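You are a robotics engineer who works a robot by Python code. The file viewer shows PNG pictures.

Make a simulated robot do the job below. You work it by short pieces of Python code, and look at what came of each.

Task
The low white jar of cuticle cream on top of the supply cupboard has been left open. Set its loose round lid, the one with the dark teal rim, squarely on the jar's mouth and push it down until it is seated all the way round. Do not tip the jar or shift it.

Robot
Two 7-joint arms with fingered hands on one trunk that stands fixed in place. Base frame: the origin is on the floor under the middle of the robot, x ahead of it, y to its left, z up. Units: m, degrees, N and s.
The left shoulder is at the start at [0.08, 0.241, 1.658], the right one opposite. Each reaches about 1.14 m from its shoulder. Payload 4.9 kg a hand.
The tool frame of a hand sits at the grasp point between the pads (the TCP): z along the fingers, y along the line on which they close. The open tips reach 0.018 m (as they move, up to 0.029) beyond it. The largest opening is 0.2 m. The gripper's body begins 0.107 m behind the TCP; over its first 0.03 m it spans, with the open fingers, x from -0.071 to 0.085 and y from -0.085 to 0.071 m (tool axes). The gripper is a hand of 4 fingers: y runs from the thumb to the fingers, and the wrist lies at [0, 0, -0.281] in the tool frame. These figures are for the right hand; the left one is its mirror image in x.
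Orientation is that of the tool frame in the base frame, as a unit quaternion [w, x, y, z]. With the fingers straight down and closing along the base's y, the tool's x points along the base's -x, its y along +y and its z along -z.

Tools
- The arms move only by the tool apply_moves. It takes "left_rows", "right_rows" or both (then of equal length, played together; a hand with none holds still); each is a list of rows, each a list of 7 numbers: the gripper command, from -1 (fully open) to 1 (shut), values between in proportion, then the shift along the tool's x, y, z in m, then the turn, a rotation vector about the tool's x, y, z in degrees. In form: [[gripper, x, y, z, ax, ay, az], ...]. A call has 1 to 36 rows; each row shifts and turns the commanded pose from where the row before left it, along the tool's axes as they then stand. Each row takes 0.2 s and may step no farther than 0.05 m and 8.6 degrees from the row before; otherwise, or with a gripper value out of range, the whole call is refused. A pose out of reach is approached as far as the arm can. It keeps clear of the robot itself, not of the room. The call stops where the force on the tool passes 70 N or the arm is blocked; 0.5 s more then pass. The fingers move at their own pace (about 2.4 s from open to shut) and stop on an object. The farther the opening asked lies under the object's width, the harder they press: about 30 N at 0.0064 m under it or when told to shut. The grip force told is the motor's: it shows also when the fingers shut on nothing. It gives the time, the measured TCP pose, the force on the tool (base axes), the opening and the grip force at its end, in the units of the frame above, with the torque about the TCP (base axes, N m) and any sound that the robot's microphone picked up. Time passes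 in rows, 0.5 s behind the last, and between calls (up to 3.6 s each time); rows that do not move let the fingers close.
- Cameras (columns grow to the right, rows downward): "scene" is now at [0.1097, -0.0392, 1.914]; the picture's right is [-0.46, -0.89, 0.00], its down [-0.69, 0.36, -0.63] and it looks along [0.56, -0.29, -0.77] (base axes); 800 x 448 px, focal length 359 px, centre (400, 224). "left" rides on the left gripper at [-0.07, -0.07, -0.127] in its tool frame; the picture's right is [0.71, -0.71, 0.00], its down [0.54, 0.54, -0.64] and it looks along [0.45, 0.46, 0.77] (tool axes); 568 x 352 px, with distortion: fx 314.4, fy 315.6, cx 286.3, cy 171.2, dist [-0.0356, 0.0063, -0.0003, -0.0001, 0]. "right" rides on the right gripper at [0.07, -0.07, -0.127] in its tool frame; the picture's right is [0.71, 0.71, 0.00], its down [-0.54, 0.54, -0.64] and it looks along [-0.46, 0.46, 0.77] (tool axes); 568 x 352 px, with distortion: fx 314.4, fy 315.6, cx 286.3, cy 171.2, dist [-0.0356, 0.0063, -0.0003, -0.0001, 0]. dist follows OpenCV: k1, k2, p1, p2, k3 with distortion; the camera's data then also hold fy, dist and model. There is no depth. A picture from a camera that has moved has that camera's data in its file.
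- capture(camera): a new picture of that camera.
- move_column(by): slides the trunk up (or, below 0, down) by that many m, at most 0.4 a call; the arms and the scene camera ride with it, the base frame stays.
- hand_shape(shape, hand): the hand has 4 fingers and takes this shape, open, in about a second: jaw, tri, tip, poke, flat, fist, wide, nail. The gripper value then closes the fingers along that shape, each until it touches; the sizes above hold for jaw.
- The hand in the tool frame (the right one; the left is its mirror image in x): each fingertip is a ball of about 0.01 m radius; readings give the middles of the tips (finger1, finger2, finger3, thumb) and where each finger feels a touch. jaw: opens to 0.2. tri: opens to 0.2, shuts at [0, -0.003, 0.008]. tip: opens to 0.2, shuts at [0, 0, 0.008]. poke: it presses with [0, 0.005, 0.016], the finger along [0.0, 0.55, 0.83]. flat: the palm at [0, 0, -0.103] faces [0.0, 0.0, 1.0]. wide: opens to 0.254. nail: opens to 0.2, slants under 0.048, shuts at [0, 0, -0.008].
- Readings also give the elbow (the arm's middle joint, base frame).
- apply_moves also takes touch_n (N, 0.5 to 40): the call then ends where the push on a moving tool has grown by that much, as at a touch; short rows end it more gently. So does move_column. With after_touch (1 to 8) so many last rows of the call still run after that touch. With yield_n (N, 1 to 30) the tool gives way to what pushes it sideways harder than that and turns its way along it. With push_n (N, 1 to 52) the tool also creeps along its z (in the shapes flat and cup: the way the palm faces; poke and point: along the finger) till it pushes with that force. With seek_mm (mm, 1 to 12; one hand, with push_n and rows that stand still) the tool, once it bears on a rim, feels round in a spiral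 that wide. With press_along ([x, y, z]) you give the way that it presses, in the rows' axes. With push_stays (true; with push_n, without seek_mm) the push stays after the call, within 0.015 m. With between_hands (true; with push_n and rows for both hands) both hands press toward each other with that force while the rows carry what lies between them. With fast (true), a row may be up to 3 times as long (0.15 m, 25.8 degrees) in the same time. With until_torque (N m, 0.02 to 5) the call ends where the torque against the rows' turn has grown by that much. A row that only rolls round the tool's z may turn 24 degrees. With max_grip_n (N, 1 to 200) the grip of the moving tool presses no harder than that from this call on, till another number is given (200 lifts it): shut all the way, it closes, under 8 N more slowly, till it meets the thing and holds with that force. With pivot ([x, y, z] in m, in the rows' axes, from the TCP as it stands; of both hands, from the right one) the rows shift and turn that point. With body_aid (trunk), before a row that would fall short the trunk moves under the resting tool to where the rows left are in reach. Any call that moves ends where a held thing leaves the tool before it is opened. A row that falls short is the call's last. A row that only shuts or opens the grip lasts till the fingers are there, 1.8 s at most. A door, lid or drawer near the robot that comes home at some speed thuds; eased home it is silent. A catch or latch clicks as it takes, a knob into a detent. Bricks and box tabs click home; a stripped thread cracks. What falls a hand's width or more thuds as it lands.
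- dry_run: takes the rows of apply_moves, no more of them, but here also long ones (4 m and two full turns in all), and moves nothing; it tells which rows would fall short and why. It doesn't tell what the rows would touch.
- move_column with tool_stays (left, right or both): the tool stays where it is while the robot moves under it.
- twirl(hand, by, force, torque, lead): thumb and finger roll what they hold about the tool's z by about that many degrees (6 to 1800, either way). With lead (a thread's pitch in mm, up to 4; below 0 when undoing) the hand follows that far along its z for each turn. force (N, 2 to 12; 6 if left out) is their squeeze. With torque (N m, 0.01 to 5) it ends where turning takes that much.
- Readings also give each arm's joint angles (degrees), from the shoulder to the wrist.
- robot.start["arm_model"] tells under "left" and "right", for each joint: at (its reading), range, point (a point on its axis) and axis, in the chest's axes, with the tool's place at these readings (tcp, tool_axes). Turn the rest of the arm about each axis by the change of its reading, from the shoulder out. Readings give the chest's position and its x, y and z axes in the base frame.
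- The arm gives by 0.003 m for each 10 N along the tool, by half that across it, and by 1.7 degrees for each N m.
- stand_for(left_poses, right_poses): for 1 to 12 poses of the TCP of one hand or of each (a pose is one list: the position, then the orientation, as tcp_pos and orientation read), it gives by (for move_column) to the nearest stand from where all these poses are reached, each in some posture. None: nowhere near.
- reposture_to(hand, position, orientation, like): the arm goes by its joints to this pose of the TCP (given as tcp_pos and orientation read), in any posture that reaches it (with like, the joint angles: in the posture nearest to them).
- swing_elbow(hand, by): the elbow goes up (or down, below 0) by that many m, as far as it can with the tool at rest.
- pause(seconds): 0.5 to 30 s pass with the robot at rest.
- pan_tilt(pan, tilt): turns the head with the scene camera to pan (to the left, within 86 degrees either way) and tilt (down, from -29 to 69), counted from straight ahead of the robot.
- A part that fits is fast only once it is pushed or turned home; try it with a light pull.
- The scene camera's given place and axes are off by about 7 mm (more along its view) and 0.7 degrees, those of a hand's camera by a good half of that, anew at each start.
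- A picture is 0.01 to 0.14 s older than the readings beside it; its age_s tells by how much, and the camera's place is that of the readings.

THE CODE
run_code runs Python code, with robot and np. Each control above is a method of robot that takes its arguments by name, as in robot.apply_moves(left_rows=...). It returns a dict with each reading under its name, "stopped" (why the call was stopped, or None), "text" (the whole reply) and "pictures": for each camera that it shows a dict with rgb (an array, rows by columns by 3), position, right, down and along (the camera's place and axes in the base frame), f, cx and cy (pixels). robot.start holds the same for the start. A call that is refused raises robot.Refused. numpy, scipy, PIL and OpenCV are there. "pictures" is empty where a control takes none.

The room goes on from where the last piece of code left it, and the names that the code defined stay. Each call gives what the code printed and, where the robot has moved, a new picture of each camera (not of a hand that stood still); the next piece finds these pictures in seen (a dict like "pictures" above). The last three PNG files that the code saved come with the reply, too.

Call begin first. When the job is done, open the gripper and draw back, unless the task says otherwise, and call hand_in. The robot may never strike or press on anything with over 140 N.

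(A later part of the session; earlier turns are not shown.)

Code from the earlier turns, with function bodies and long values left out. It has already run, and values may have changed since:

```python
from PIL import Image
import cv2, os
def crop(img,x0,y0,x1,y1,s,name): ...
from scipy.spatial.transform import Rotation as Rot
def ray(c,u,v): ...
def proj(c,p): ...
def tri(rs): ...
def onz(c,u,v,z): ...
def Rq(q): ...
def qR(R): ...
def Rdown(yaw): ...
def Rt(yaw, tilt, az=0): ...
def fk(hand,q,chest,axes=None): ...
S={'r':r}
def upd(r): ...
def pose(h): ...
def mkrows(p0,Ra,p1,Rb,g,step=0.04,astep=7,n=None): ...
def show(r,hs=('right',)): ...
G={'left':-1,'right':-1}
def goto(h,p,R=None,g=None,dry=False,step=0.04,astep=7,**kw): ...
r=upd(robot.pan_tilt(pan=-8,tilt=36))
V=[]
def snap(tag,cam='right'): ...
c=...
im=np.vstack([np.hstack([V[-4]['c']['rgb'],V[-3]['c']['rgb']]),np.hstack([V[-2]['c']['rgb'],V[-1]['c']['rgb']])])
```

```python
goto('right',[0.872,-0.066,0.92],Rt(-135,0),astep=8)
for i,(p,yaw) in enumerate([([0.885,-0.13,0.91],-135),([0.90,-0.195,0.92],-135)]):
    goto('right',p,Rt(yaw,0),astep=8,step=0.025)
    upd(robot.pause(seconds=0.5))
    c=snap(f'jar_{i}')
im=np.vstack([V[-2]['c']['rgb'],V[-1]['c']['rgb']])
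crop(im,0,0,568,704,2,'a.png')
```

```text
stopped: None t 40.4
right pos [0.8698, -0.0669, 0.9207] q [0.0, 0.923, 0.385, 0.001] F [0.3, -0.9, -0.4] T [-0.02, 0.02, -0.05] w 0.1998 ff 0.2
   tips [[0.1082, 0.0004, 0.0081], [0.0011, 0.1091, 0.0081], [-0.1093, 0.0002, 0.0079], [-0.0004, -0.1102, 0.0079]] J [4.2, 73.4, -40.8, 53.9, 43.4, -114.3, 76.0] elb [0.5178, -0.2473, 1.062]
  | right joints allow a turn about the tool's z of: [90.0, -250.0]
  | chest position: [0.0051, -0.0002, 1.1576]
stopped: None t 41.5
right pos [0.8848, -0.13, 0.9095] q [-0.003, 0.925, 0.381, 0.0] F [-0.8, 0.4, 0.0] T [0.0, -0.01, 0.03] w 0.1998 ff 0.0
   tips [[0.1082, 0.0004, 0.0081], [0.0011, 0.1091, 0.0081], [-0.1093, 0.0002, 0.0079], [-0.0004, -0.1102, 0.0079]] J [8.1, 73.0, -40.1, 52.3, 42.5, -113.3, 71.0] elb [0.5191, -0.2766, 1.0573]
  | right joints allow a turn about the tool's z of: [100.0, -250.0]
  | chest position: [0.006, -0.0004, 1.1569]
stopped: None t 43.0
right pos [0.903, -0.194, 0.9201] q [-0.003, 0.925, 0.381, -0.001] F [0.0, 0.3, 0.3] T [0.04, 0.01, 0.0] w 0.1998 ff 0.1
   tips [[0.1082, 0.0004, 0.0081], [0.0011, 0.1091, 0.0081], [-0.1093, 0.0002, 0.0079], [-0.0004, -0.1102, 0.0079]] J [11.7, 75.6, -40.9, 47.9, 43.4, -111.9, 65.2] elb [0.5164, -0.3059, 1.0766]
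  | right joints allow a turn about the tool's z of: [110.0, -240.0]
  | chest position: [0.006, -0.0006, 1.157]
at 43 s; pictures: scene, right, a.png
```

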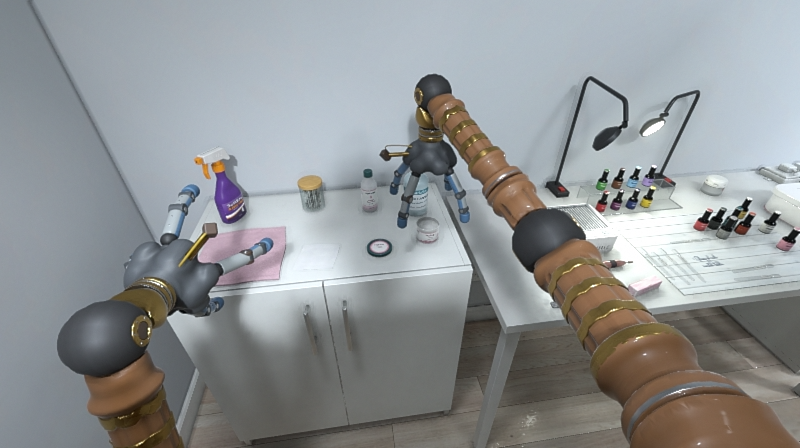

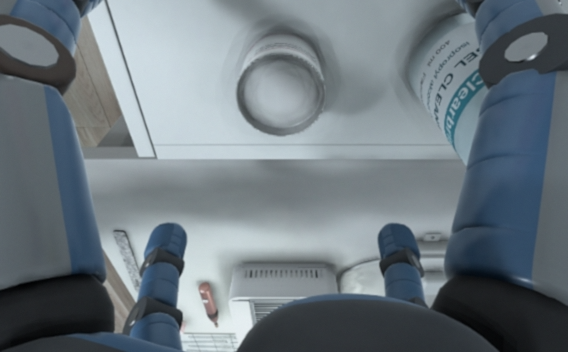

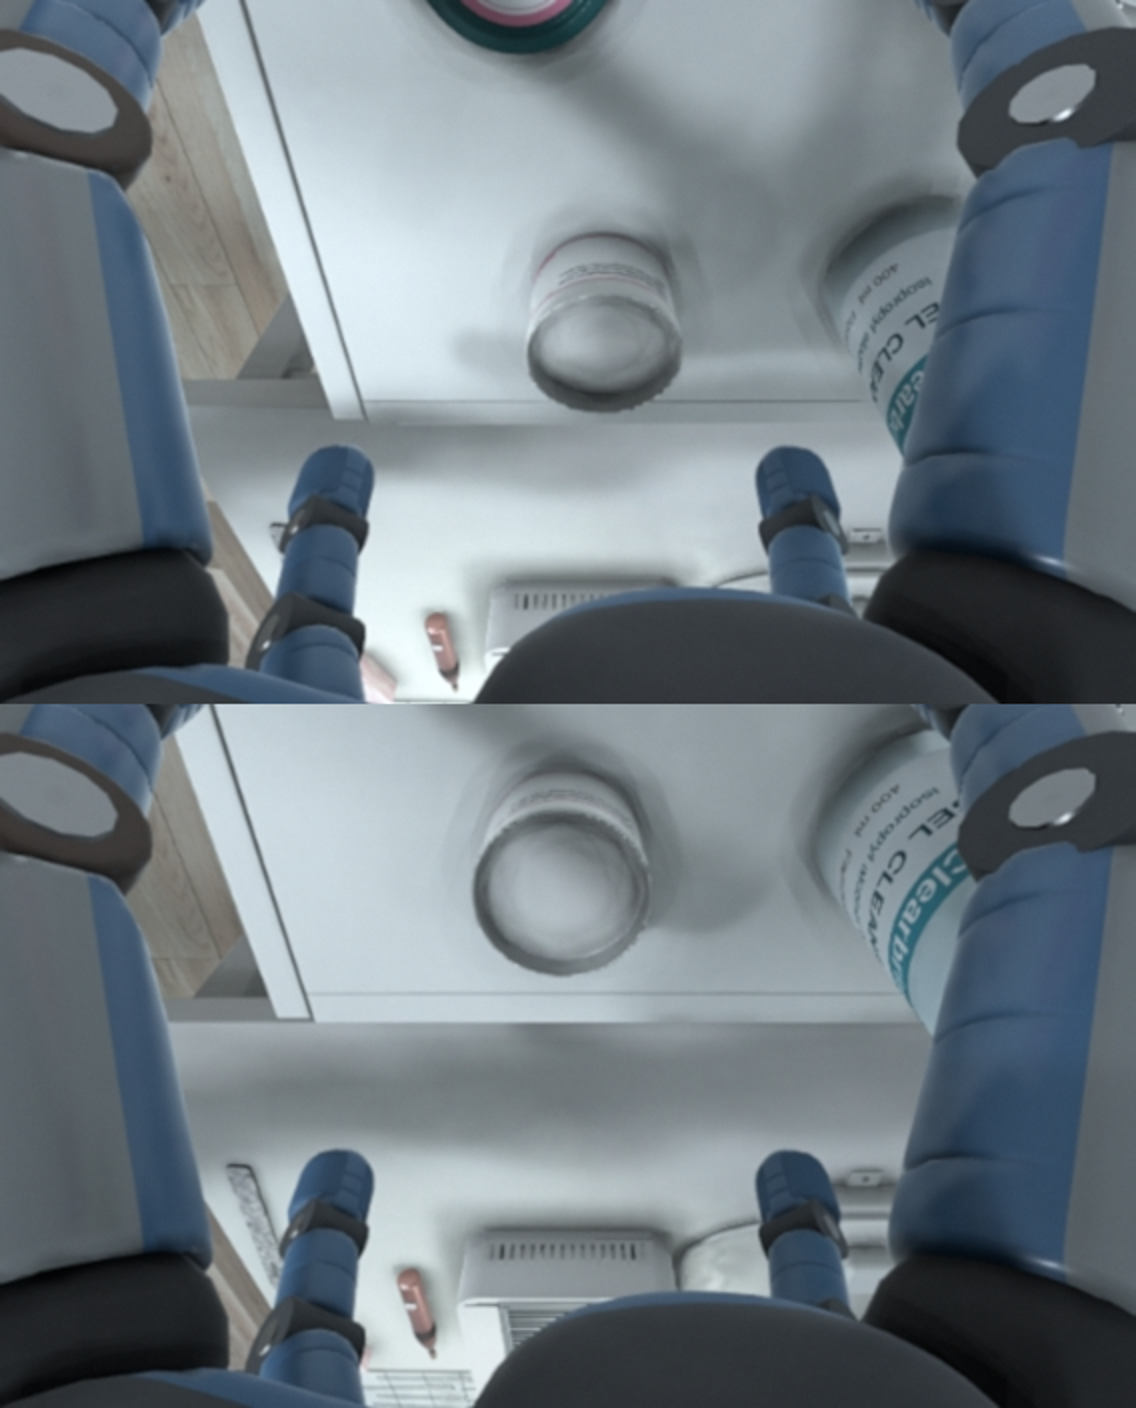

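```python
for i,(p,yaw) in enumerate([([0.903,-0.197,0.885],-135),([0.84,-0.19,0.92],-135),([0.84,-0.19,0.92],-45),([0.90,-0.197,0.91],-45),([0.85,-0.15,0.92],-45),([0.873,-0.062,0.92],-45),([0.873,-0.062,0.86],-45)]):
    goto('right',p,Rt(yaw,0),astep=8,step=0.025)
    upd(robot.pause(seconds=0.5))
    c=snap(f'm_{i}')
ims=[v['c']['rgb'] for v in V[-7:]]+[np.zeros_like(V[-1]['c']['rgb'])]
Image.fromarray(np.vstack([np.hstack(ims[i:i+2]) for i in range(0,8,2)])).save('a.png')
for v in V:
    c=v['c']; print(v['tag'],v['R'].inv().apply(c['position']-v['p']).round(4),v['R'].inv().apply(c['along']).round(4))
```

```text
stopped: None t 44.3
right pos [0.9017, -0.1988, 0.885] q [0.003, 0.923, 0.385, -0.002] F [0.2, -0.3, 0.9] T [-0.02, 0.0, 0.01] w 0.1998 ff 0.0
   tips [[0.1082, 0.0004, 0.0081], [0.0011, 0.1091, 0.0081], [-0.1093, 0.0002, 0.0079], [-0.0004, -0.1102, 0.0079]] J [12.2, 73.0, -41.5, 48.9, 42.0, -110.1, 64.5] elb [0.5142, -0.3041, 1.0568]
  | right joints allow a turn about the tool's z of: [120.0, -240.0]
  | chest position: [0.006, -0.0005, 1.157]
stopped: None t 45.8
right pos [0.8391, -0.189, 0.9199] q [0.002, 0.925, 0.381, 0.002] F [0.1, 0.6, -0.1] T [0.02, 0.03, -0.01] w 0.1998 ff 0.1
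   tips [[0.1082, 0.0004, 0.0081], [0.0011, 0.1091, 0.0081], [-0.1093, 0.0002, 0.0079], [-0.0004, -0.1102, 0.0079]] J [21.5, 71.6, -51.5, 69.4, 55.5, -115.8, 78.2] elb [0.4952, -0.369, 1.0415]
  | right joints allow a turn about the tool's z of: [90.0, -250.0]
  | chest position: [0.0051, -0.0007, 1.1594]
stopped: None t 49.1
right pos [0.8382, -0.1915, 0.9194] q [0.0, 0.379, 0.925, 0.002] F [0.3, -0.3, -0.3] T [0.01, -0.01, -0.02] w 0.1998 ff 0.0
   tips [[0.1082, 0.0004, 0.0081], [0.0011, 0.1091, 0.0081], [-0.1093, 0.0002, 0.0079], [-0.0004, -0.1102, 0.0079]] J [28.1, 84.6, -75.0, 69.1, 79.2, -101.5, -6.4] elb [0.4929, -0.4177, 1.1264]
  | right joints allow a turn about the tool's z of: [180.0, -160.0]
  | chest position: [0.0043, 0.0003, 1.1574]
stopped: None t 50.6
right pos [0.9004, -0.1993, 0.9099] q [-0.002, 0.384, 0.923, 0.003] F [-0.2, -0.3, -0.4] T [-0.02, -0.02, 0.0] w 0.1998 ff 0.2
   tips [[0.1082, 0.0004, 0.0081], [0.0011, 0.1091, 0.0081], [-0.1093, 0.0002, 0.0079], [-0.0004, -0.1102, 0.0079]] J [19.7, 86.2, -74.5, 48.7, 77.1, -98.8, -17.3] elb [0.5143, -0.3559, 1.1401]
  | right joints allow a turn about the tool's z of: [190.0, -150.0]
  | chest position: [0.0046, 0.0006, 1.1574]
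stopped: None t 52.7
right pos [0.851, -0.1484, 0.9219] q [-0.001, 0.385, 0.923, -0.002] F [0.3, 0.0, 0.6] T [-0.01, 0.02, 0.03] w 0.1998 ff 0.1
   tips [[0.1082, 0.0004, 0.0081], [0.0011, 0.1091, 0.0081], [-0.1093, 0.0002, 0.0079], [-0.0004, -0.1102, 0.0079]] J [22.7, 85.6, -75.6, 64.4, 79.4, -101.0, -4.8] elb [0.5087, -0.3755, 1.1327]
  | right joints allow a turn about the tool's z of: [180.0, -160.0]
  | chest position: [0.0043, 0.0005, 1.1572]
stopped: None t 55.3
right pos [0.873, -0.0619, 0.9188] q [0.0, 0.381, 0.924, -0.001] F [0.5, -0.3, -0.2] T [0.0, -0.01, 0.03] w 0.1998 ff 0.1
   tips [[0.1082, 0.0004, 0.0081], [0.0011, 0.1091, 0.0081], [-0.1093, 0.0002, 0.0079], [-0.0004, -0.1102, 0.0079]] J [11.6, 87.5, -77.0, 52.4, 79.8, -98.6, -5.5] elb [0.5262, -0.2923, 1.1481]
  | right joints allow a turn about the tool's z of: [180.0, -160.0]
  | chest position: [0.0052, 0.0004, 1.1592]
stopped: None t 56.8
right pos [0.8715, -0.0619, 0.8591] q [0.0, 0.381, 0.925, -0.001] F [0.0, -0.4, 0.1] T [-0.02, 0.05, 0.02] w 0.1998 ff 0.1
   tips [[0.1082, 0.0004, 0.0081], [0.0011, 0.1091, 0.0081], [-0.1093, 0.0002, 0.0079], [-0.0004, -0.1102, 0.0079]] J [11.8, 83.2, -77.6, 52.7, 76.8, -95.5, -5.7] elb [0.5212, -0.2912, 1.1144]
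  | right joints allow a turn about the tool's z of: [180.0, -160.0]
  | chest position: [0.0054, 0.0004, 1.1592]
lid_y0 [ 0.0709 -0.0706 -0.1263] [-0.4539  0.4546  0.7663]
lid_y90 [ 0.0678 -0.0687 -0.1264] [-0.4561  0.4528  0.7661]
lid_y0 [ 0.0703 -0.0671 -0.1282] [-0.4559  0.4521  0.7667]
lid_y-90 [ 0.0711 -0.0702 -0.1278] [-0.4539  0.4535  0.767 ]
lid_y-175 [ 0.0687 -0.0697 -0.1269] [-0.4553  0.4545  0.7656]
jar_0 [ 0.0706 -0.0696 -0.1267] [-0.4542  0.4542  0.7663]
jar_1 [ 0.0693 -0.071  -0.1254] [-0.4549  0.4552  0.7654]
m_0 [ 0.0698 -0.0705 -0.128 ] [-0.451   0.4574  0.7664]
m_1 [ 0.0683 -0.0699 -0.1271] [-0.454   0.4541  0.7665]
m_2 [ 0.0694 -0.0685 -0.1277] [-0.4528  0.4551  0.7667]
m_3 [ 0.0702 -0.0686 -0.1261] [-0.4576  0.4539  0.7646]
m_4 [ 0.072  -0.0692 -0.1247] [-0.4555  0.4565  0.7643]
m_5 [ 0.0721 -0.0683 -0.1264] [-0.4554  0.456   0.7646]
m_6 [ 0.0707 -0.0685 -0.1272] [-0.4554  0.4556  0.7648]
at 57 s; pictures: scene, right, a.png
```

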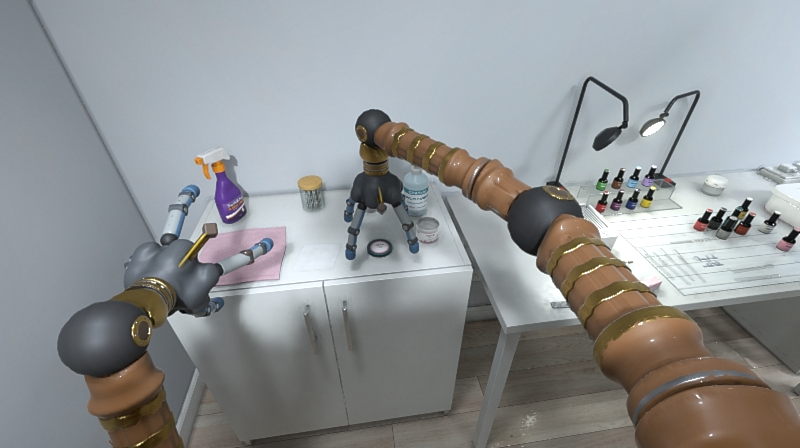

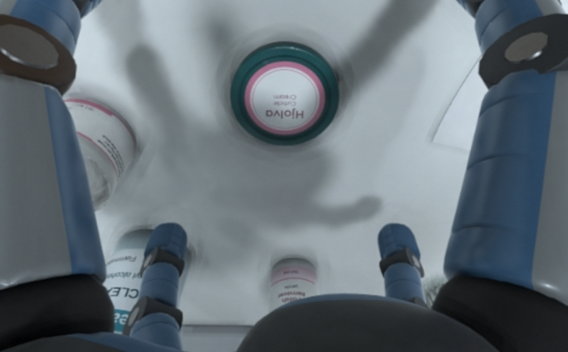

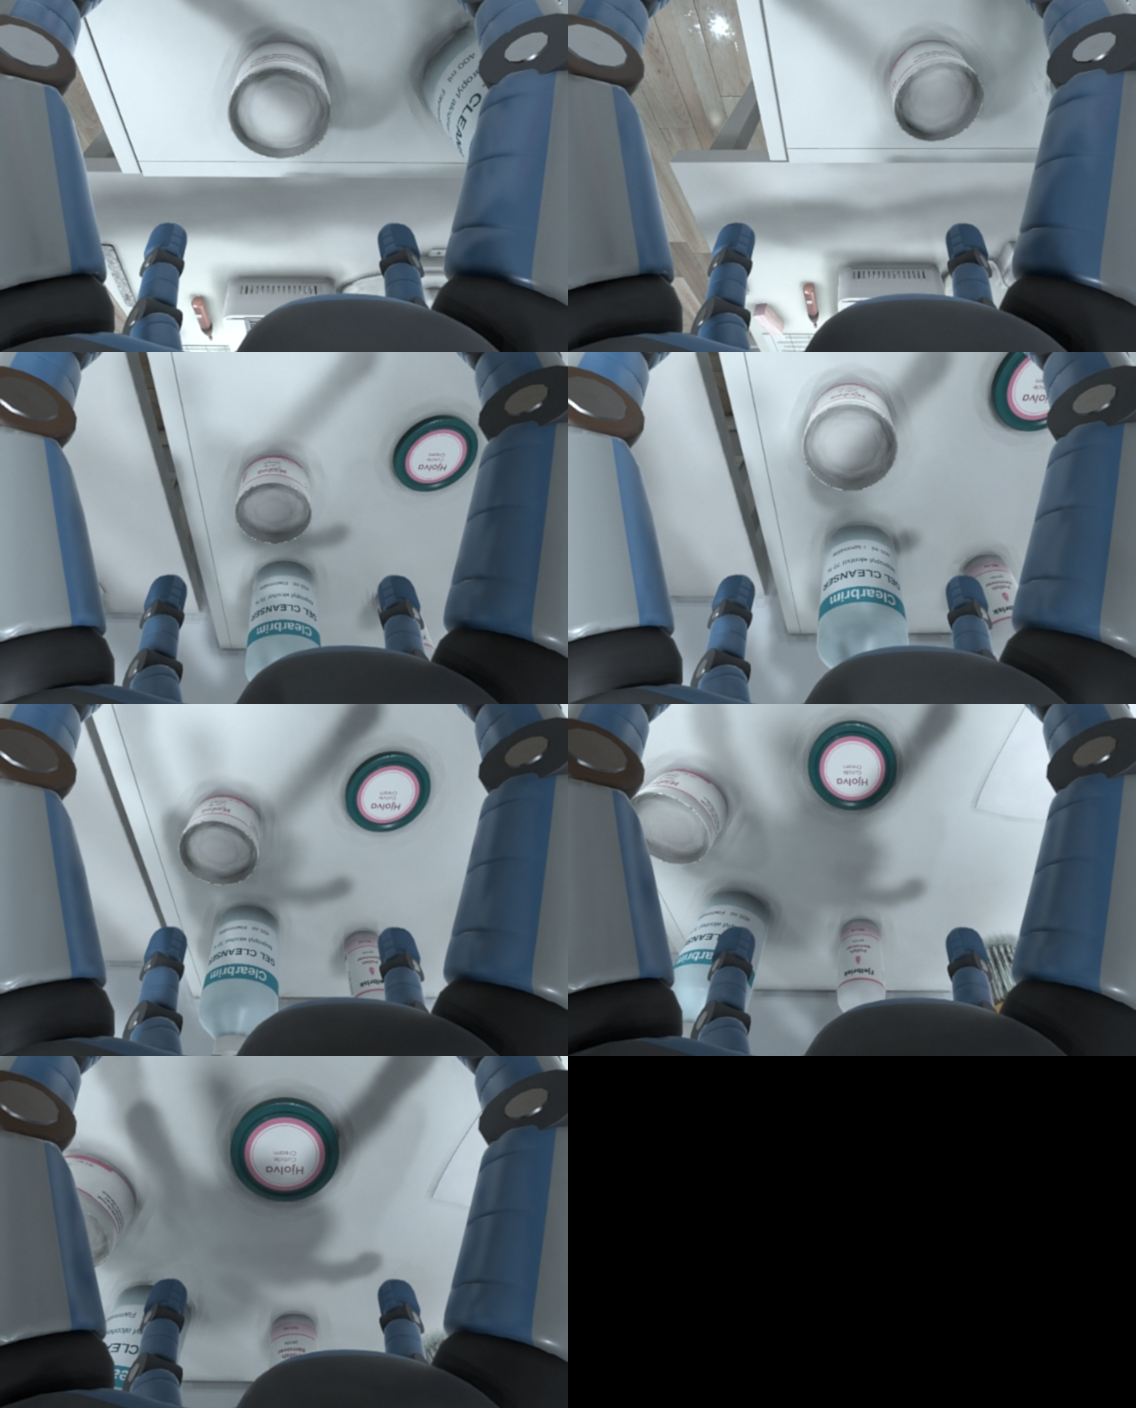

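```python
from scipy import ndimage as ndi
from scipy.optimize import least_squares
def circ(c,r,n=72,nrm=None):
    t=np.linspace(0,2*np.pi,n,endpoint=False)
    P_=np.c_[r*np.cos(t),r*np.sin(t),0*t]
    if nrm is not None: P_=nrm.apply(P_)
    return P_+np.array(c)
def label_edge(c,guess):
    img=c['rgb'].astype(float); ch=img[...,0]
    u0=proj(c,guess)[0]
    lab,n=ndi.label(ndi.binary_fill_holes(ch<75)&(ch>=75))
    l=lab[int(u0[1]),int(u0[0])]
    if l==0: return None
    m=ndi.binary_fill_holes(lab==l); cy,cx=ndi.center_of_mass(m); r0=np.sqrt(m.sum()/np.pi)
    pts=[]
    for t in np.linspace(0,2*np.pi,72,endpoint=False):
        rr=np.arange(r0*0.6,r0*1.45,0.1); xs=cx+rr*np.cos(t); ys=cy+rr*np.sin(t)
        mm=ndi.map_coordinates(m.astype(float),[ys,xs],order=1); i0=np.argmax(mm<0.5)
        pr=ndi.map_coordinates(ch,[ys,xs],order=3); g=ndi.gaussian_filter1d(pr,6,order=1)
        lo=max(i0-25,0); i=lo+np.argmin(g[lo:i0+15]); pts.append((xs[i],ys[i]))
    return np.array(pts)
LO=[]
for v in V:
    u=proj(v['c'],[0.875,-0.061,0.812])[0]
    if 110<u[0]<450 and 40<u[1]<250:
        e=label_edge(v['c'],np.array([0.875,-0.061,0.812]))
        if e is not None: LO.append((v,e)); print(v['tag'],e.mean(0).round(1),np.ptp(e,axis=0).round(1))
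def corr(c,x):
    c=dict(c); M=np.c_[c['right'],c['down'],c['along']]
    U,_,Vt=np.linalg.svd(M); M=U@Vt
    c['position']=c['position']+M@x[:3]; M2=M@Rot.from_rotvec(x[3:6]).as_matrix()
    c['right'],c['down'],c['along']=M2.T; return c
def rays(c,e):
    if 'dist' in c:
        K=np.array([[c['f'],0,c['cx']],[0,c['fy'],c['cy']],[0,0,1]])
        xy=cv2.undistortPoints(np.array(e,float).reshape(-1,1,2),K,np.array(c['dist']))[:,0]
    else: xy=(np.array(e)-[c['cx'],c['cy']])/c['f']
    return c['along']+xy[:,:1]*c['right']+xy[:,1:]*c['down']
def circres(c,e,cen,r):
    d=rays(c,e); t=(cen[2]-c['position'][2])/d[:,2]; p=c['position']+d*t[:,None]
    return np.hypot(p[:,0]-cen[0],p[:,1]-cen[1])-r
def f(x):
    out=[circres(corr(v['c'],x[:6]),e,x[6:9],x[9])/0.0003/np.sqrt(len(e)/6) for v,e in LO]
    out.append(x[:3]/0.003); out.append(x[3:6]/np.radians(0.3))
    return np.concatenate(out)
s=least_squares(f,np.r_[np.zeros(6),0.875,-0.061,0.812,0.025],x_scale=0.001)
print(s.x.round(4),np.sqrt(np.diag(np.linalg.inv(s.jac.T@s.jac))).round(4))
for v,e in LO: print(v['tag'],(circres(corr(v['c'],s.x[:6]),e,s.x[6:9],s.x[9]).std()*1000).round(2))
XR=s.x[:6].copy(); LID=s.x[6:9].copy(); RL=s.x[9]
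```

```text
lid_y0 [293.6  76.3] [66.8 64.2]
lid_y90 [278.1  72.7] [67.1 66.6]
lid_y0 [289.4  68.9] [64.4 62.6]
lid_y-90 [286.3  59.1] [66.2 65.3]
lid_y-175 [275.3  61.5] [65.5 64.5]
m_2 [435.6 103.8] [61.6 54. ]
m_4 [387.7  90. ] [62.8 57.5]
m_5 [283.8  63.8] [65.7 64.5]
m_6 [284.2  97.3] [80.7 73.7]
[ 3.600e-03  3.400e-03  1.600e-03  1.360e-02 -3.000e-04 -6.300e-03
  8.695e-01 -5.880e-02  8.031e-01  2.590e-02] [0.0006 0.002  0.0023 0.0025 0.0024 0.0015 0.0001 0.0001 0.003  0.0001]
lid_y0 0.87
lid_y90 0.73
lid_y0 0.26
lid_y-90 0.36
lid_y-175 0.21
m_2 0.43
m_4 0.55
m_5 0.53
m_6 0.17
at 57 s; pictures: none, as the robot has not moved
```

```python
def overlay(c,curves,center,half=70,s=4):
    u=proj(c,center)[0]; x0=int(u[0]-half); y0=int(u[1]-half)
    img=cv2.copyMakeBorder(c['rgb'],200,200,200,200,cv2.BORDER_CONSTANT)[y0+200:y0+200+2*half,x0+200:x0+200+2*half]
    im=np.array(Image.fromarray(img).resize((2*half*s,2*half*s),Image.BICUBIC))
    for cv,col in curves:
        uv=cv if cv.shape[1]==2 else proj(c,cv)
        for p in uv:
            cv2.circle(im,(int(round((p[0]-x0+0.5)*s-0.5)),int(round((p[1]-y0+0.5)*s-0.5))),1,col,-1)
    return im
byt={v['tag']:v for v in V}
JAR=np.array([0.902,-0.196,0.838]); RJ=0.031
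tags=['jar_0','jar_1','m_0','m_1','m_2','m_3','m_4','lid_y-90','lid_y-175']
ims=[overlay(corr(byt[t]['c'],XR),[(circ(JAR,RJ,36),(255,0,0))],JAR,65,3) for t in tags]
Image.fromarray(np.vstack([np.hstack(ims[i:i+3]) for i in (0,3,6)])).save('a.png')
ims=[overlay(corr(byt[t]['c'],XR),[(circ(LID,RL,36),(255,0,0)),(circ(LID-[0,0,.002],0.034,36),(255,255,0)),(circ(LID-[0,0,.012],0.034,36),(0,255,0))],LID,65,4) for t in ['m_6','m_2','m_4','lid_y-90']]
Image.fromarray(np.vstack([np.hstack(ims[i:i+2]) for i in (0,2)])).save('b.png')
```

```text
at 57 s; pictures: a.png, b.png
```

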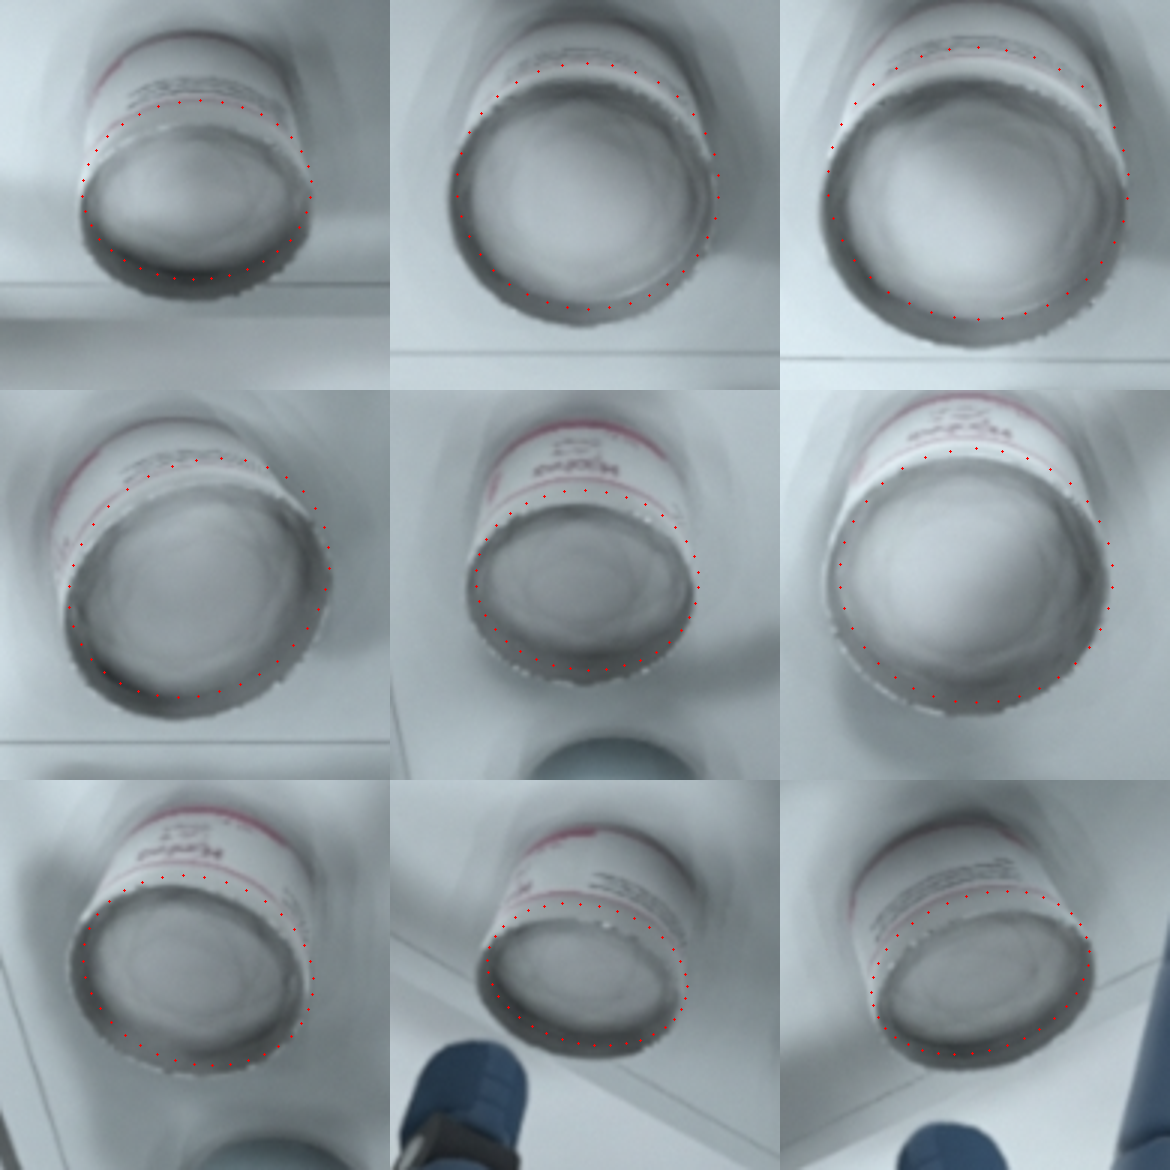

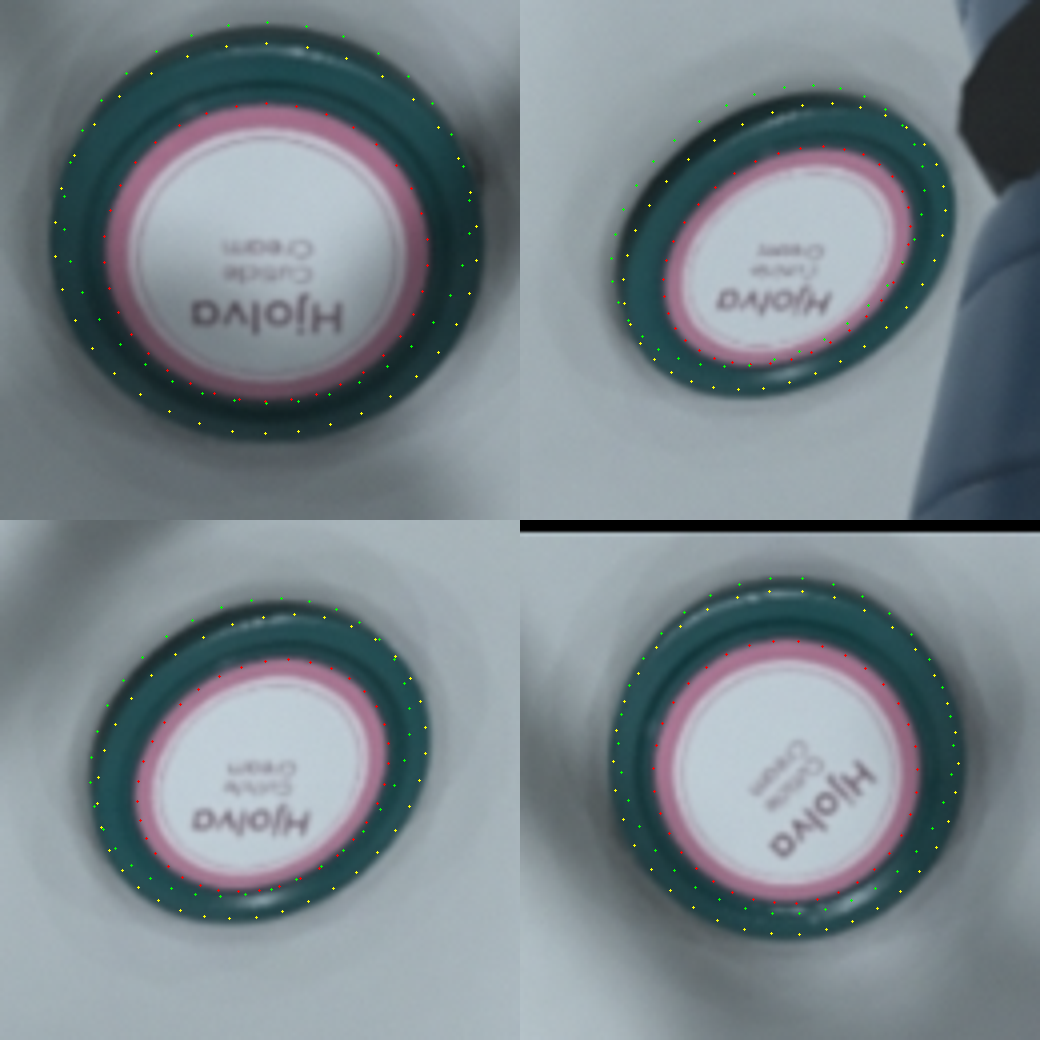

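```python
def edge_near(c,cen,r,w=3.5,n=72,sign=1,chan=None,minG=2.5):
    g=c['rgb'].astype(float).mean(2) if chan is None else c['rgb'][...,chan].astype(float)
    a=proj(c,circ(cen,r,n)); tt=np.roll(a,-1,0)-np.roll(a,1,0); nn=np.c_[tt[:,1],-tt[:,0]]; nn/=np.linalg.norm(nn,axis=1)[:,None]
    nn*=np.sign(((a-a.mean(0))*nn).sum(1))[:,None]
    pts=[]
    for p,d in zip(a,nn):
        s_=np.arange(-w-2,w+2,0.1); pr=ndi.map_coordinates(g,[p[1]+s_*d[1],p[0]+s_*d[0]],order=3)
        gr=sign*ndi.gaussian_filter1d(pr,6,order=1)*10; gr[:20]=-99; gr[-20:]=-99
        i=np.argmax(gr)
        if gr[i]>minG and 21<i<len(gr)-22: pts.append(p+s_[i]*d)
    return np.array(pts)
JAR=np.array([0.903,-0.198,0.846]); RJ=0.0303
for it in range(3):
    JO=[(byt[t],edge_near(corr(byt[t]['c'],XR),JAR,RJ,w=3.5 if it==0 else 2)) for t in tags]
    def f(x):
        out=[circres(corr(v['c'],x[:6]),e,x[6:9],x[9])/0.0003/np.sqrt(len(e)/6) for v,e in LO]
        out+=[circres(corr(v['c'],x[:6]),e,x[10:13],x[13])/0.0004/np.sqrt(len(e)/6) for v,e in JO]
        out.append(x[:3]/0.003); out.append(x[3:6]/np.radians(0.3))
        return np.concatenate(out)
    s=least_squares(f,np.r_[XR,LID,RL,JAR,RJ],x_scale=0.001,loss='soft_l1')
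    XR=s.x[:6].copy(); LID=s.x[6:9].copy(); RL=s.x[9]; JAR=s.x[10:13].copy(); RJ=s.x[13]
np.set_printoptions(suppress=True,precision=4)
print(s.x,np.sqrt(np.diag(np.linalg.inv(s.jac.T@s.jac))))
ims=[overlay(corr(v['c'],XR),[(circ(JAR,RJ,36),(255,0,0)),(circ([JAR[0],JAR[1],LID[2]-0.0095],RJ-0.001,36),(0,255,0))],JAR,65,3) for v,e in JO]
Image.fromarray(np.vstack([np.hstack(ims[i:i+3]) for i in (0,3,6)])).save('a.png')
v=V[-1]; cc=corr(v['c'],XR)
tips=[v['p']+v['R'].apply(t) for t in S['r']['right_fingertips']]
print(proj(cc,np.array(tips)),proj(v['c'],np.array(tips)))
ims=[overlay(cc,[(np.array([tips[i]]),(255,0,0)),(proj(v['c'],tips[i]),(0,255,0))],tips[i],35,7) for i in (1,2)]
Image.fromarray(np.hstack(ims)).save('b.png')
```

```text
[ 0.0039  0.0022  0.0002  0.0068 -0.0014 -0.0069  0.8695 -0.0587  0.8036
  0.026   0.901  -0.1981  0.8451  0.0309] [0.0004 0.0022 0.0025 0.0017 0.0015 0.001  0.0001 0.0001 0.0033 0.0001
 0.0001 0.0001 0.0033 0.0001]
[[473.5782 -14.9115]
 [391.4931 238.4354]
 [167.1074 238.239 ]
 [ 69.2856 -20.3985]] [[482.0735 -12.6302]
 [396.7488 238.5913]
 [172.8594 240.0581]
 [ 76.6037 -16.0458]]
at 57 s; pictures: a.png, b.png
```

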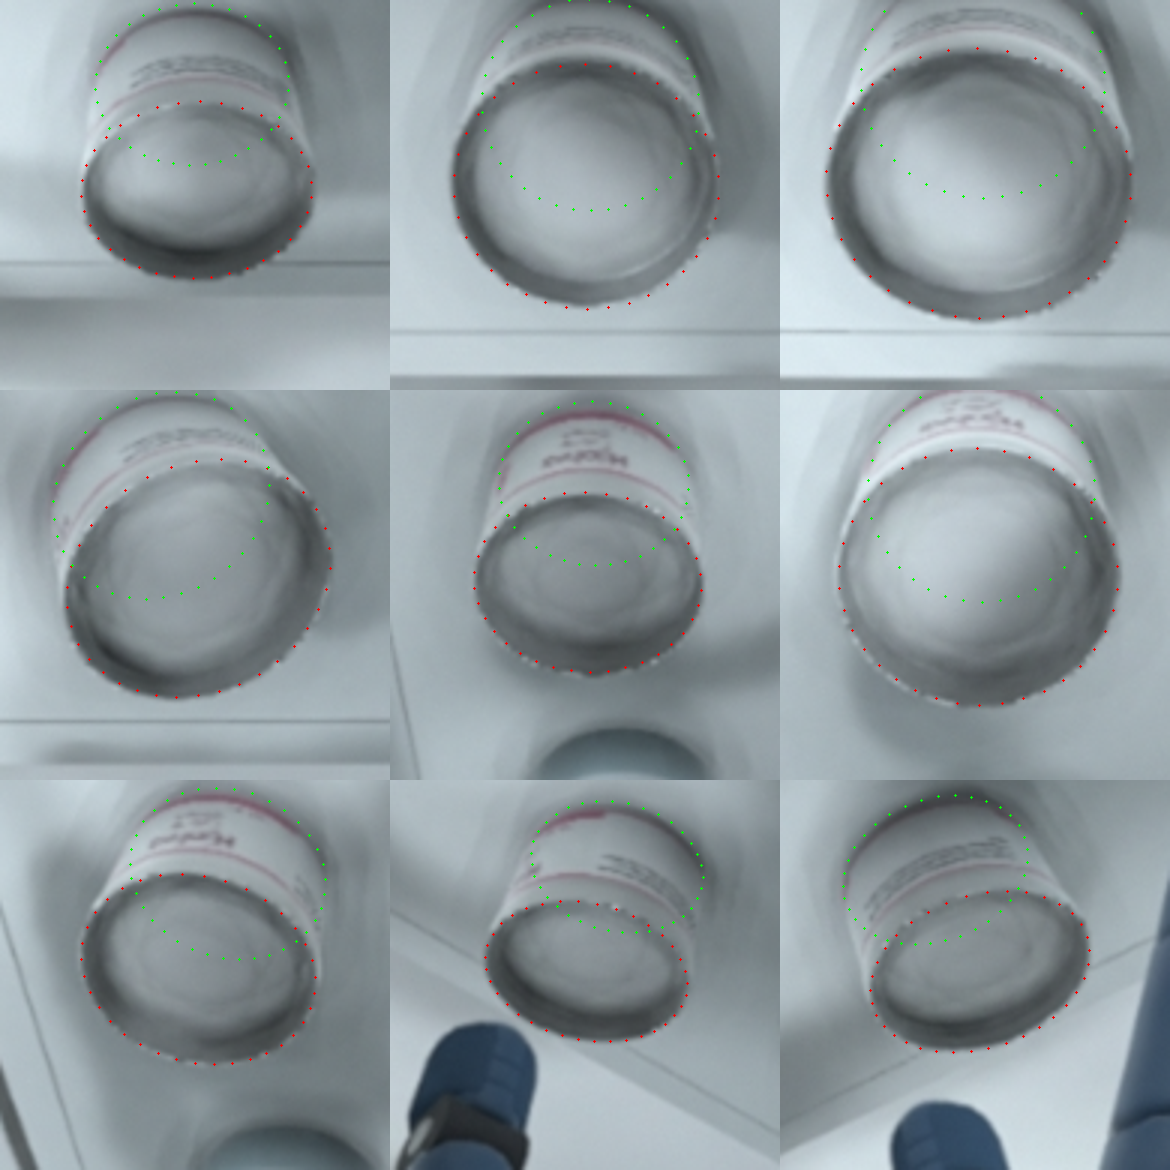

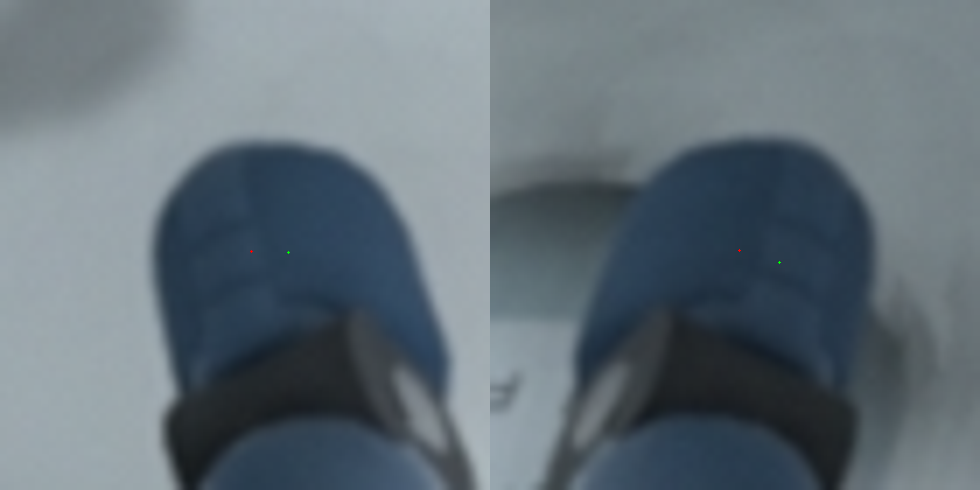

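```python
def gw(w): return float(np.clip(1-2*w/0.2,-1,1))
def hold(h,g,n=3,**kw):
    G[h]=g
    r=upd(robot.apply_moves(**{h+'_rows':[[g,0,0,0,0,0,0]]*n},**kw)); show(r,(h,)); return r
RW=Rt(-45,0)
goto('right',[LID[0],LID[1],0.85],RW,step=0.02)
hold('right',gw(0.084),4)
c=snap('pre')
cc=corr(c,XR); print(cc['position'])
crop(c['rgb'],134,0,434,260,4,'a.png')
```

```text
stopped: None t 57.8
right pos [0.8709, -0.0574, 0.851] q [0.0, 0.381, 0.924, -0.001] F [0.2, -0.1, 0.0] T [-0.02, -0.01, 0.02] w 0.1998 ff 0.1
   tips [[0.1082, 0.0004, 0.0081], [0.0011, 0.1091, 0.0081], [-0.1093, 0.0002, 0.0079], [-0.0004, -0.1102, 0.0079]] J [11.6, 82.5, -77.8, 52.9, 76.3, -94.9, -5.4] elb [0.5269, -0.2908, 1.107]
  | right joints allow a turn about the tool's z of: [180.0, -160.0]
  | chest position: [0.0055, 0.0005, 1.1592]
stopped: None t 61.0
right pos [0.8717, -0.0578, 0.851] q [-0.001, 0.384, 0.923, 0.004] F [0.3, 0.5, -1.0] T [0.03, -0.03, 0.03] w 0.0829 ff 0.0
   tips [[0.0521, 0.0001, 0.0077], [-0.0001, 0.0531, 0.0079], [-0.0517, -0.0003, 0.0071], [-0.0001, -0.0522, 0.0076]] J [11.9, 82.3, -77.5, 53.3, 76.4, -94.8, -4.8] elb [0.5222, -0.291, 1.1098]
  | left_mean force: [0.1, -0.05, 0.05]
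  | right_mean force: [-0.05, 0.04, -0.16]
  | right joints allow a turn about the tool's z of: [180.0, -160.0]
  | chest position: [0.0053, 0.0005, 1.1592]
[ 0.7744 -0.0535  0.9786]
at 61 s; pictures: scene, right, a.png
```

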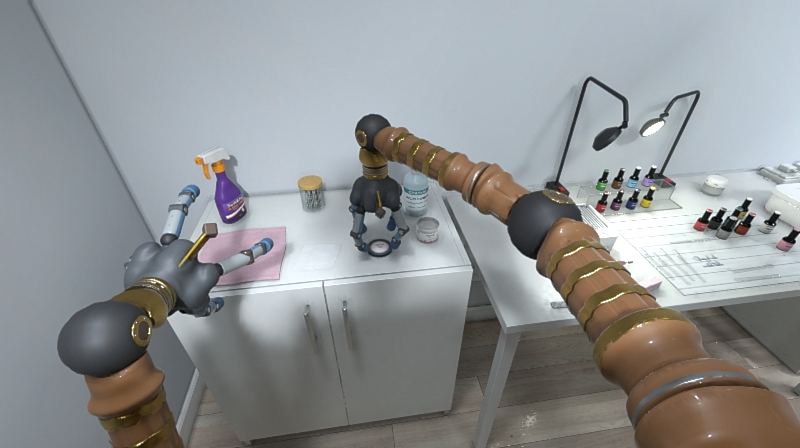

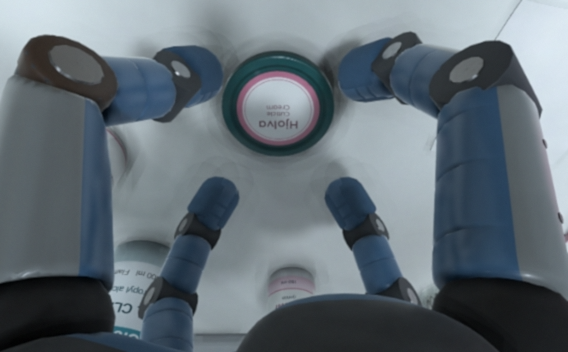

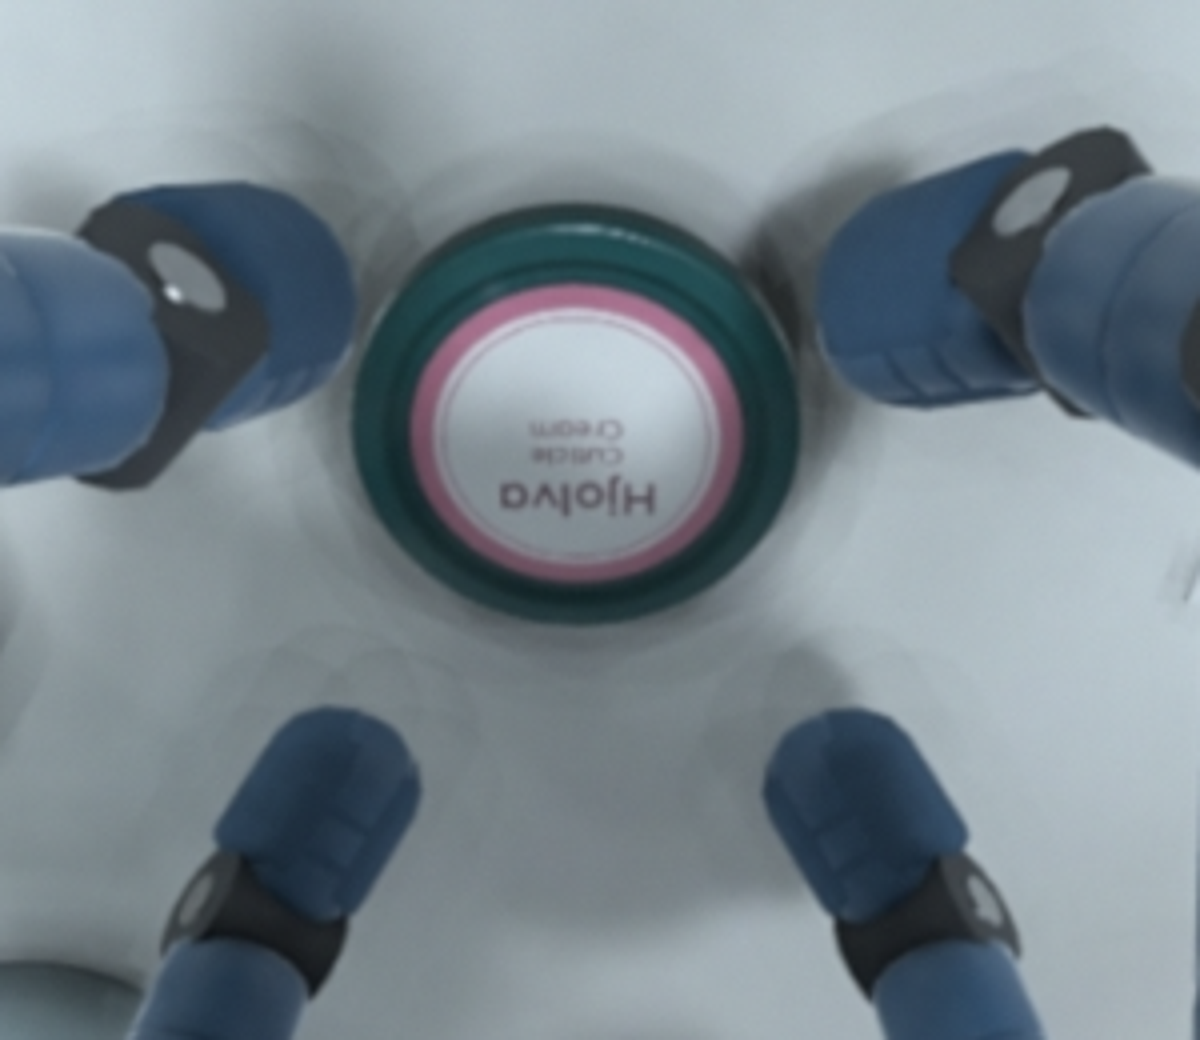

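```python
def camM(c):
    M=np.c_[c['right'],c['down'],c['along']]; U,_,Vt=np.linalg.svd(M); return Rot.from_matrix(U@Vt)
rv=[v for v in V if v['cam']=='right']
OFF=np.mean([v['R'].inv().apply(v['c']['position']-v['p']) for v in rv],0)
MNT=Rot.concatenate([v['R'].inv()*camM(v['c']) for v in rv]).mean()
print(OFF,MNT.as_matrix().T)
OFF=np.array([0.07,-0.07,-0.127])*0.5+OFF*0.5
def tcp_from(c):
    R=camM(c)*MNT.inv(); return c['position']-R.apply(OFF),R
for v in rv:
    p,R=tcp_from(v['c']); print(v['tag'],p,R.apply([0,0,1]))
```

```text
[ 0.0702 -0.0693 -0.1268] [[ 0.7071  0.7071  0.0003]
 [-0.5414  0.5417 -0.643 ]
 [-0.4548  0.4545  0.7659]]
lid_y0 [ 0.8734 -0.0684  0.9084] [ 0.0027  0.0003 -1.    ]
lid_y90 [ 0.87   -0.0647  0.9193] [ 0.003   0.0025 -1.    ]
lid_y0 [ 0.872  -0.0644  0.9227] [ 0.0001 -0.     -1.    ]
lid_y-90 [ 0.8718 -0.0649  0.9198] [-0.0008 -0.0012 -1.    ]
lid_y-175 [ 0.8712 -0.0653  0.9206] [-0.0043 -0.0027 -1.    ]
jar_0 [ 0.8857 -0.1293  0.9092] [-0.0025  0.0045 -1.    ]
jar_1 [ 0.9015 -0.1936  0.9185] [-0.002  0.003 -1.   ]
m_0 [ 0.9019 -0.1982  0.8862] [ 0.0042 -0.0062 -1.    ]
m_1 [ 0.8378 -0.1899  0.9201] [-0.0014  0.0029 -1.    ]
m_2 [ 0.8392 -0.1909  0.9202] [ 0.0024  0.0023 -1.    ]
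m_3 [ 0.9013 -0.1988  0.9091] [ 0.0025  0.0035 -1.    ]
m_4 [ 0.8504 -0.1467  0.9199] [-0.0009 -0.0027 -1.    ]
m_5 [ 0.8729 -0.0592  0.9186] [ 0.0012 -0.0021 -1.    ]
m_6 [ 0.8721 -0.0607  0.8598] [ 0.0009 -0.0006 -1.    ]
pre [ 0.8713 -0.0573  0.8504] [ 0.      0.0068 -1.    ]
at 61 s; pictures: none, as the robot has not moved
```

```python
OFF=np.array([0.0701,-0.0697,-0.1269])
def toolcam(c):
    d=dict(c); M=MNT.as_matrix(); d['position']=OFF.copy(); d['right'],d['down'],d['along']=M.T
    return corr(d,XR)
def fitcircle(c,e,x0,r,free_tilt=True):
    d=rays(c,e); o=c['position']
    def f(x):
        n=np.array([x[3],x[4],1.0]) if free_tilt else np.array([0,0,1.0])
        t=((x[:3]-o)@n)/(d@n); p=o+d*t[:,None]
        return np.r_[(np.linalg.norm(p-x[:3],axis=1)-r)/0.0001,x[3:5]*1e-3]
    s=least_squares(f,np.r_[x0,0,0],x_scale=0.001,loss='soft_l1')
    return s.x[:3],np.degrees(s.x[3:5]),s.fun.std()*0.1
def lid_in_tool(c,zg):
    tc=toolcam(c); e=label_edge(tc,np.array([0,0,zg]))
    return fitcircle(tc,e,[0,0,zg],RL),fitcircle(tc,e,[0,0,zg],RL,False)
print(lid_in_tool(V[-1]['c'],0.047))
print(lid_in_tool(byt['m_6']['c'],0.056))
def rel(h,dp,g=None,n=None,rot=(0,0,0),step=0.02,**kw):
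    # shift dp in base axes, relative to commanded pose
    p,R=pose(h)
    if g is None: g=G[h]
    G[h]=g
    dp=np.array(dp,float)
    if n is None: n=max(1,int(np.ceil(np.linalg.norm(dp)/step)))
    d=R.inv().apply(dp)/n; a=R.inv().apply(np.array(rot,float))/n
    r=upd(robot.apply_moves(**{h+'_rows':[[g]+[float(x) for x in d]+[float(x) for x in a]]*n},**kw)); show(r,(h,)); return r
(l,_,_),_=lid_in_tool(V[-1]['c'],0.047)
d=RW.apply([l[0],l[1],0]); print(d)
rel('right',d+[0,0,-0.022],n=3)
c=snap('pre2'); print(lid_in_tool(c,0.025)); print(tcp_from(c)[0],tcp_from(c)[1].apply([0,0,1]))
```

```text
((array([-0.0011, -0.0016,  0.0476]), array([-0.4839, -0.5427]), np.float64(0.050782926056072)), (array([-0.0011, -0.0016,  0.0476]), array([0., 0.]), np.float64(0.08251794066632284)))
((array([ 0.0035, -0.0004,  0.057 ]), array([ 0.034 , -0.4688]), np.float64(0.05073148692870817)), (array([ 0.0034, -0.0003,  0.0573]), array([0., 0.]), np.float64(0.0630843186051928)))
[-0.0004 -0.0019  0.    ]
stopped: None t 61.9
right pos [0.8711, -0.0595, 0.8285] q [-0.001, 0.384, 0.923, 0.003] F [-0.6, 0.6, 0.7] T [0.03, 0.04, -0.01] w 0.0829 ff 0.1
   tips [[0.0521, 0.0001, 0.0077], [-0.0001, 0.0531, 0.0079], [-0.0517, -0.0003, 0.0071], [-0.0001, -0.0522, 0.0076]] J [11.9, 80.8, -77.8, 52.9, 75.3, -93.6, -5.3] elb [0.5247, -0.2923, 1.096]
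  | right joints allow a turn about the tool's z of: [180.0, -160.0]
  | chest position: [0.0054, 0.0004, 1.1592]
((array([ 0.0007, -0.0004,  0.0264]), array([-0.5501, -0.4705]), np.float64(0.04165362774243455)), (array([ 0.0007, -0.0004,  0.0264]), array([0., 0.]), np.float64(0.08242307065266433)))
[ 0.8715 -0.0589  0.8288] [-0.0004  0.0055 -1.    ]
at 62 s; pictures: scene, right
```

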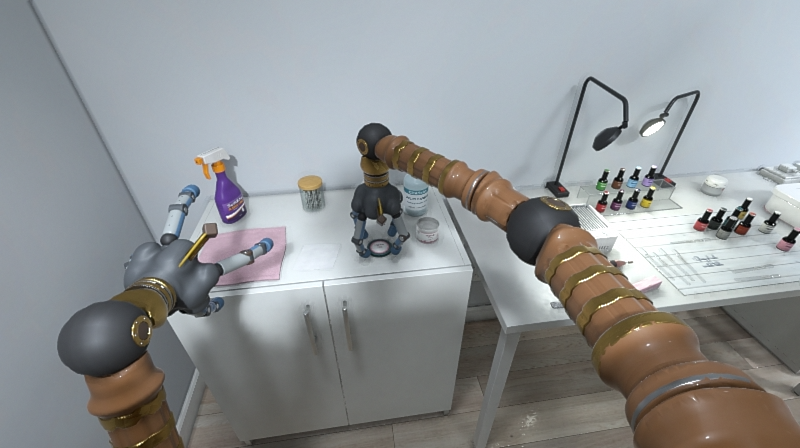

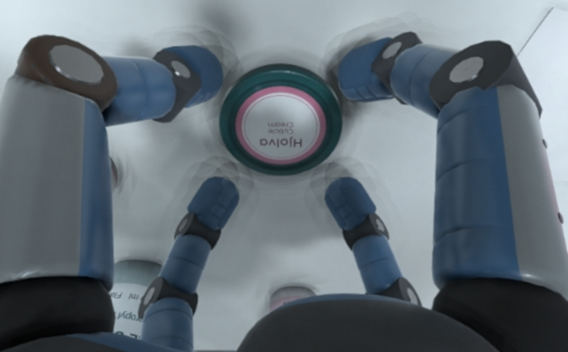

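```python
rel('right',RW.apply([0.0007,-0.0004,0])+[0,0,-0.004],n=2,rot=(-0.33,0,0))
r=rel('right',[0,0,-0.018],n=12,touch_n=3)
c=snap('touch'); print(lid_in_tool(c,0.01)); print(tcp_from(c)[0],tcp_from(c)[1].apply([0,0,1]))
crop(c['rgb'],134,0,434,260,4,'a.png')
```

```text
stopped: None t 62.7
right pos [0.8696, -0.06, 0.8249] q [0.004, 0.385, 0.923, 0.0] F [0.1, 0.1, -0.8] T [-0.02, 0.0, 0.01] w 0.0829 ff 0.1
   tips [[0.0521, 0.0001, 0.0077], [-0.0001, 0.0531, 0.0079], [-0.0517, -0.0003, 0.0071], [-0.0001, -0.0522, 0.0076]] J [12.2, 80.5, -78.1, 54.0, 74.7, -93.4, -4.5] elb [0.5235, -0.2968, 1.0912]
  | right joints allow a turn about the tool's z of: [180.0, -160.0]
  | chest position: [0.0052, 0.0004, 1.1592]
stopped: stopped in row 6 (right hand): the force on the tool changed by as much as was asked; the commanded pose now lies on the row's line, as far along as the tool got t 64.3
right pos [0.8695, -0.0584, 0.8204] q [0.004, 0.385, 0.923, 0.0] F [0.0, -0.3, -0.2] T [0.05, 0.01, 0.01] w 0.083 ff 0.1
   tips [[0.0521, 0.0001, 0.0077], [-0.0001, 0.0531, 0.0079], [-0.0517, -0.0003, 0.0071], [-0.0001, -0.0522, 0.0076]] J [12.0, 80.1, -78.1, 53.4, 74.4, -93.2, -4.8] elb [0.5199, -0.2944, 1.0901]
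  | right_touch: [[0.051, -0.0009, 0.0195], -, -, -]
  | right joints allow a turn about the tool's z of: [180.0, -160.0]
  | chest position: [0.0052, 0.0005, 1.1592]
  | stopped in row 6 (right hand): the force on the tool changed by as much as was asked; the commanded pose now lies on the row's line, as far along as the tool got
((array([-0.0006,  0.0002,  0.0163]), array([ 0.1   , -0.4056]), np.float64(0.04382131220960024)), (array([-0.0007,  0.0003,  0.0166]), array([0., 0.]), np.float64(0.06324466061993228)))
[ 0.8708 -0.0592  0.8194] [ 0.0063 -0.0041 -1.    ]
at 64 s; pictures: scene, right, a.png
```

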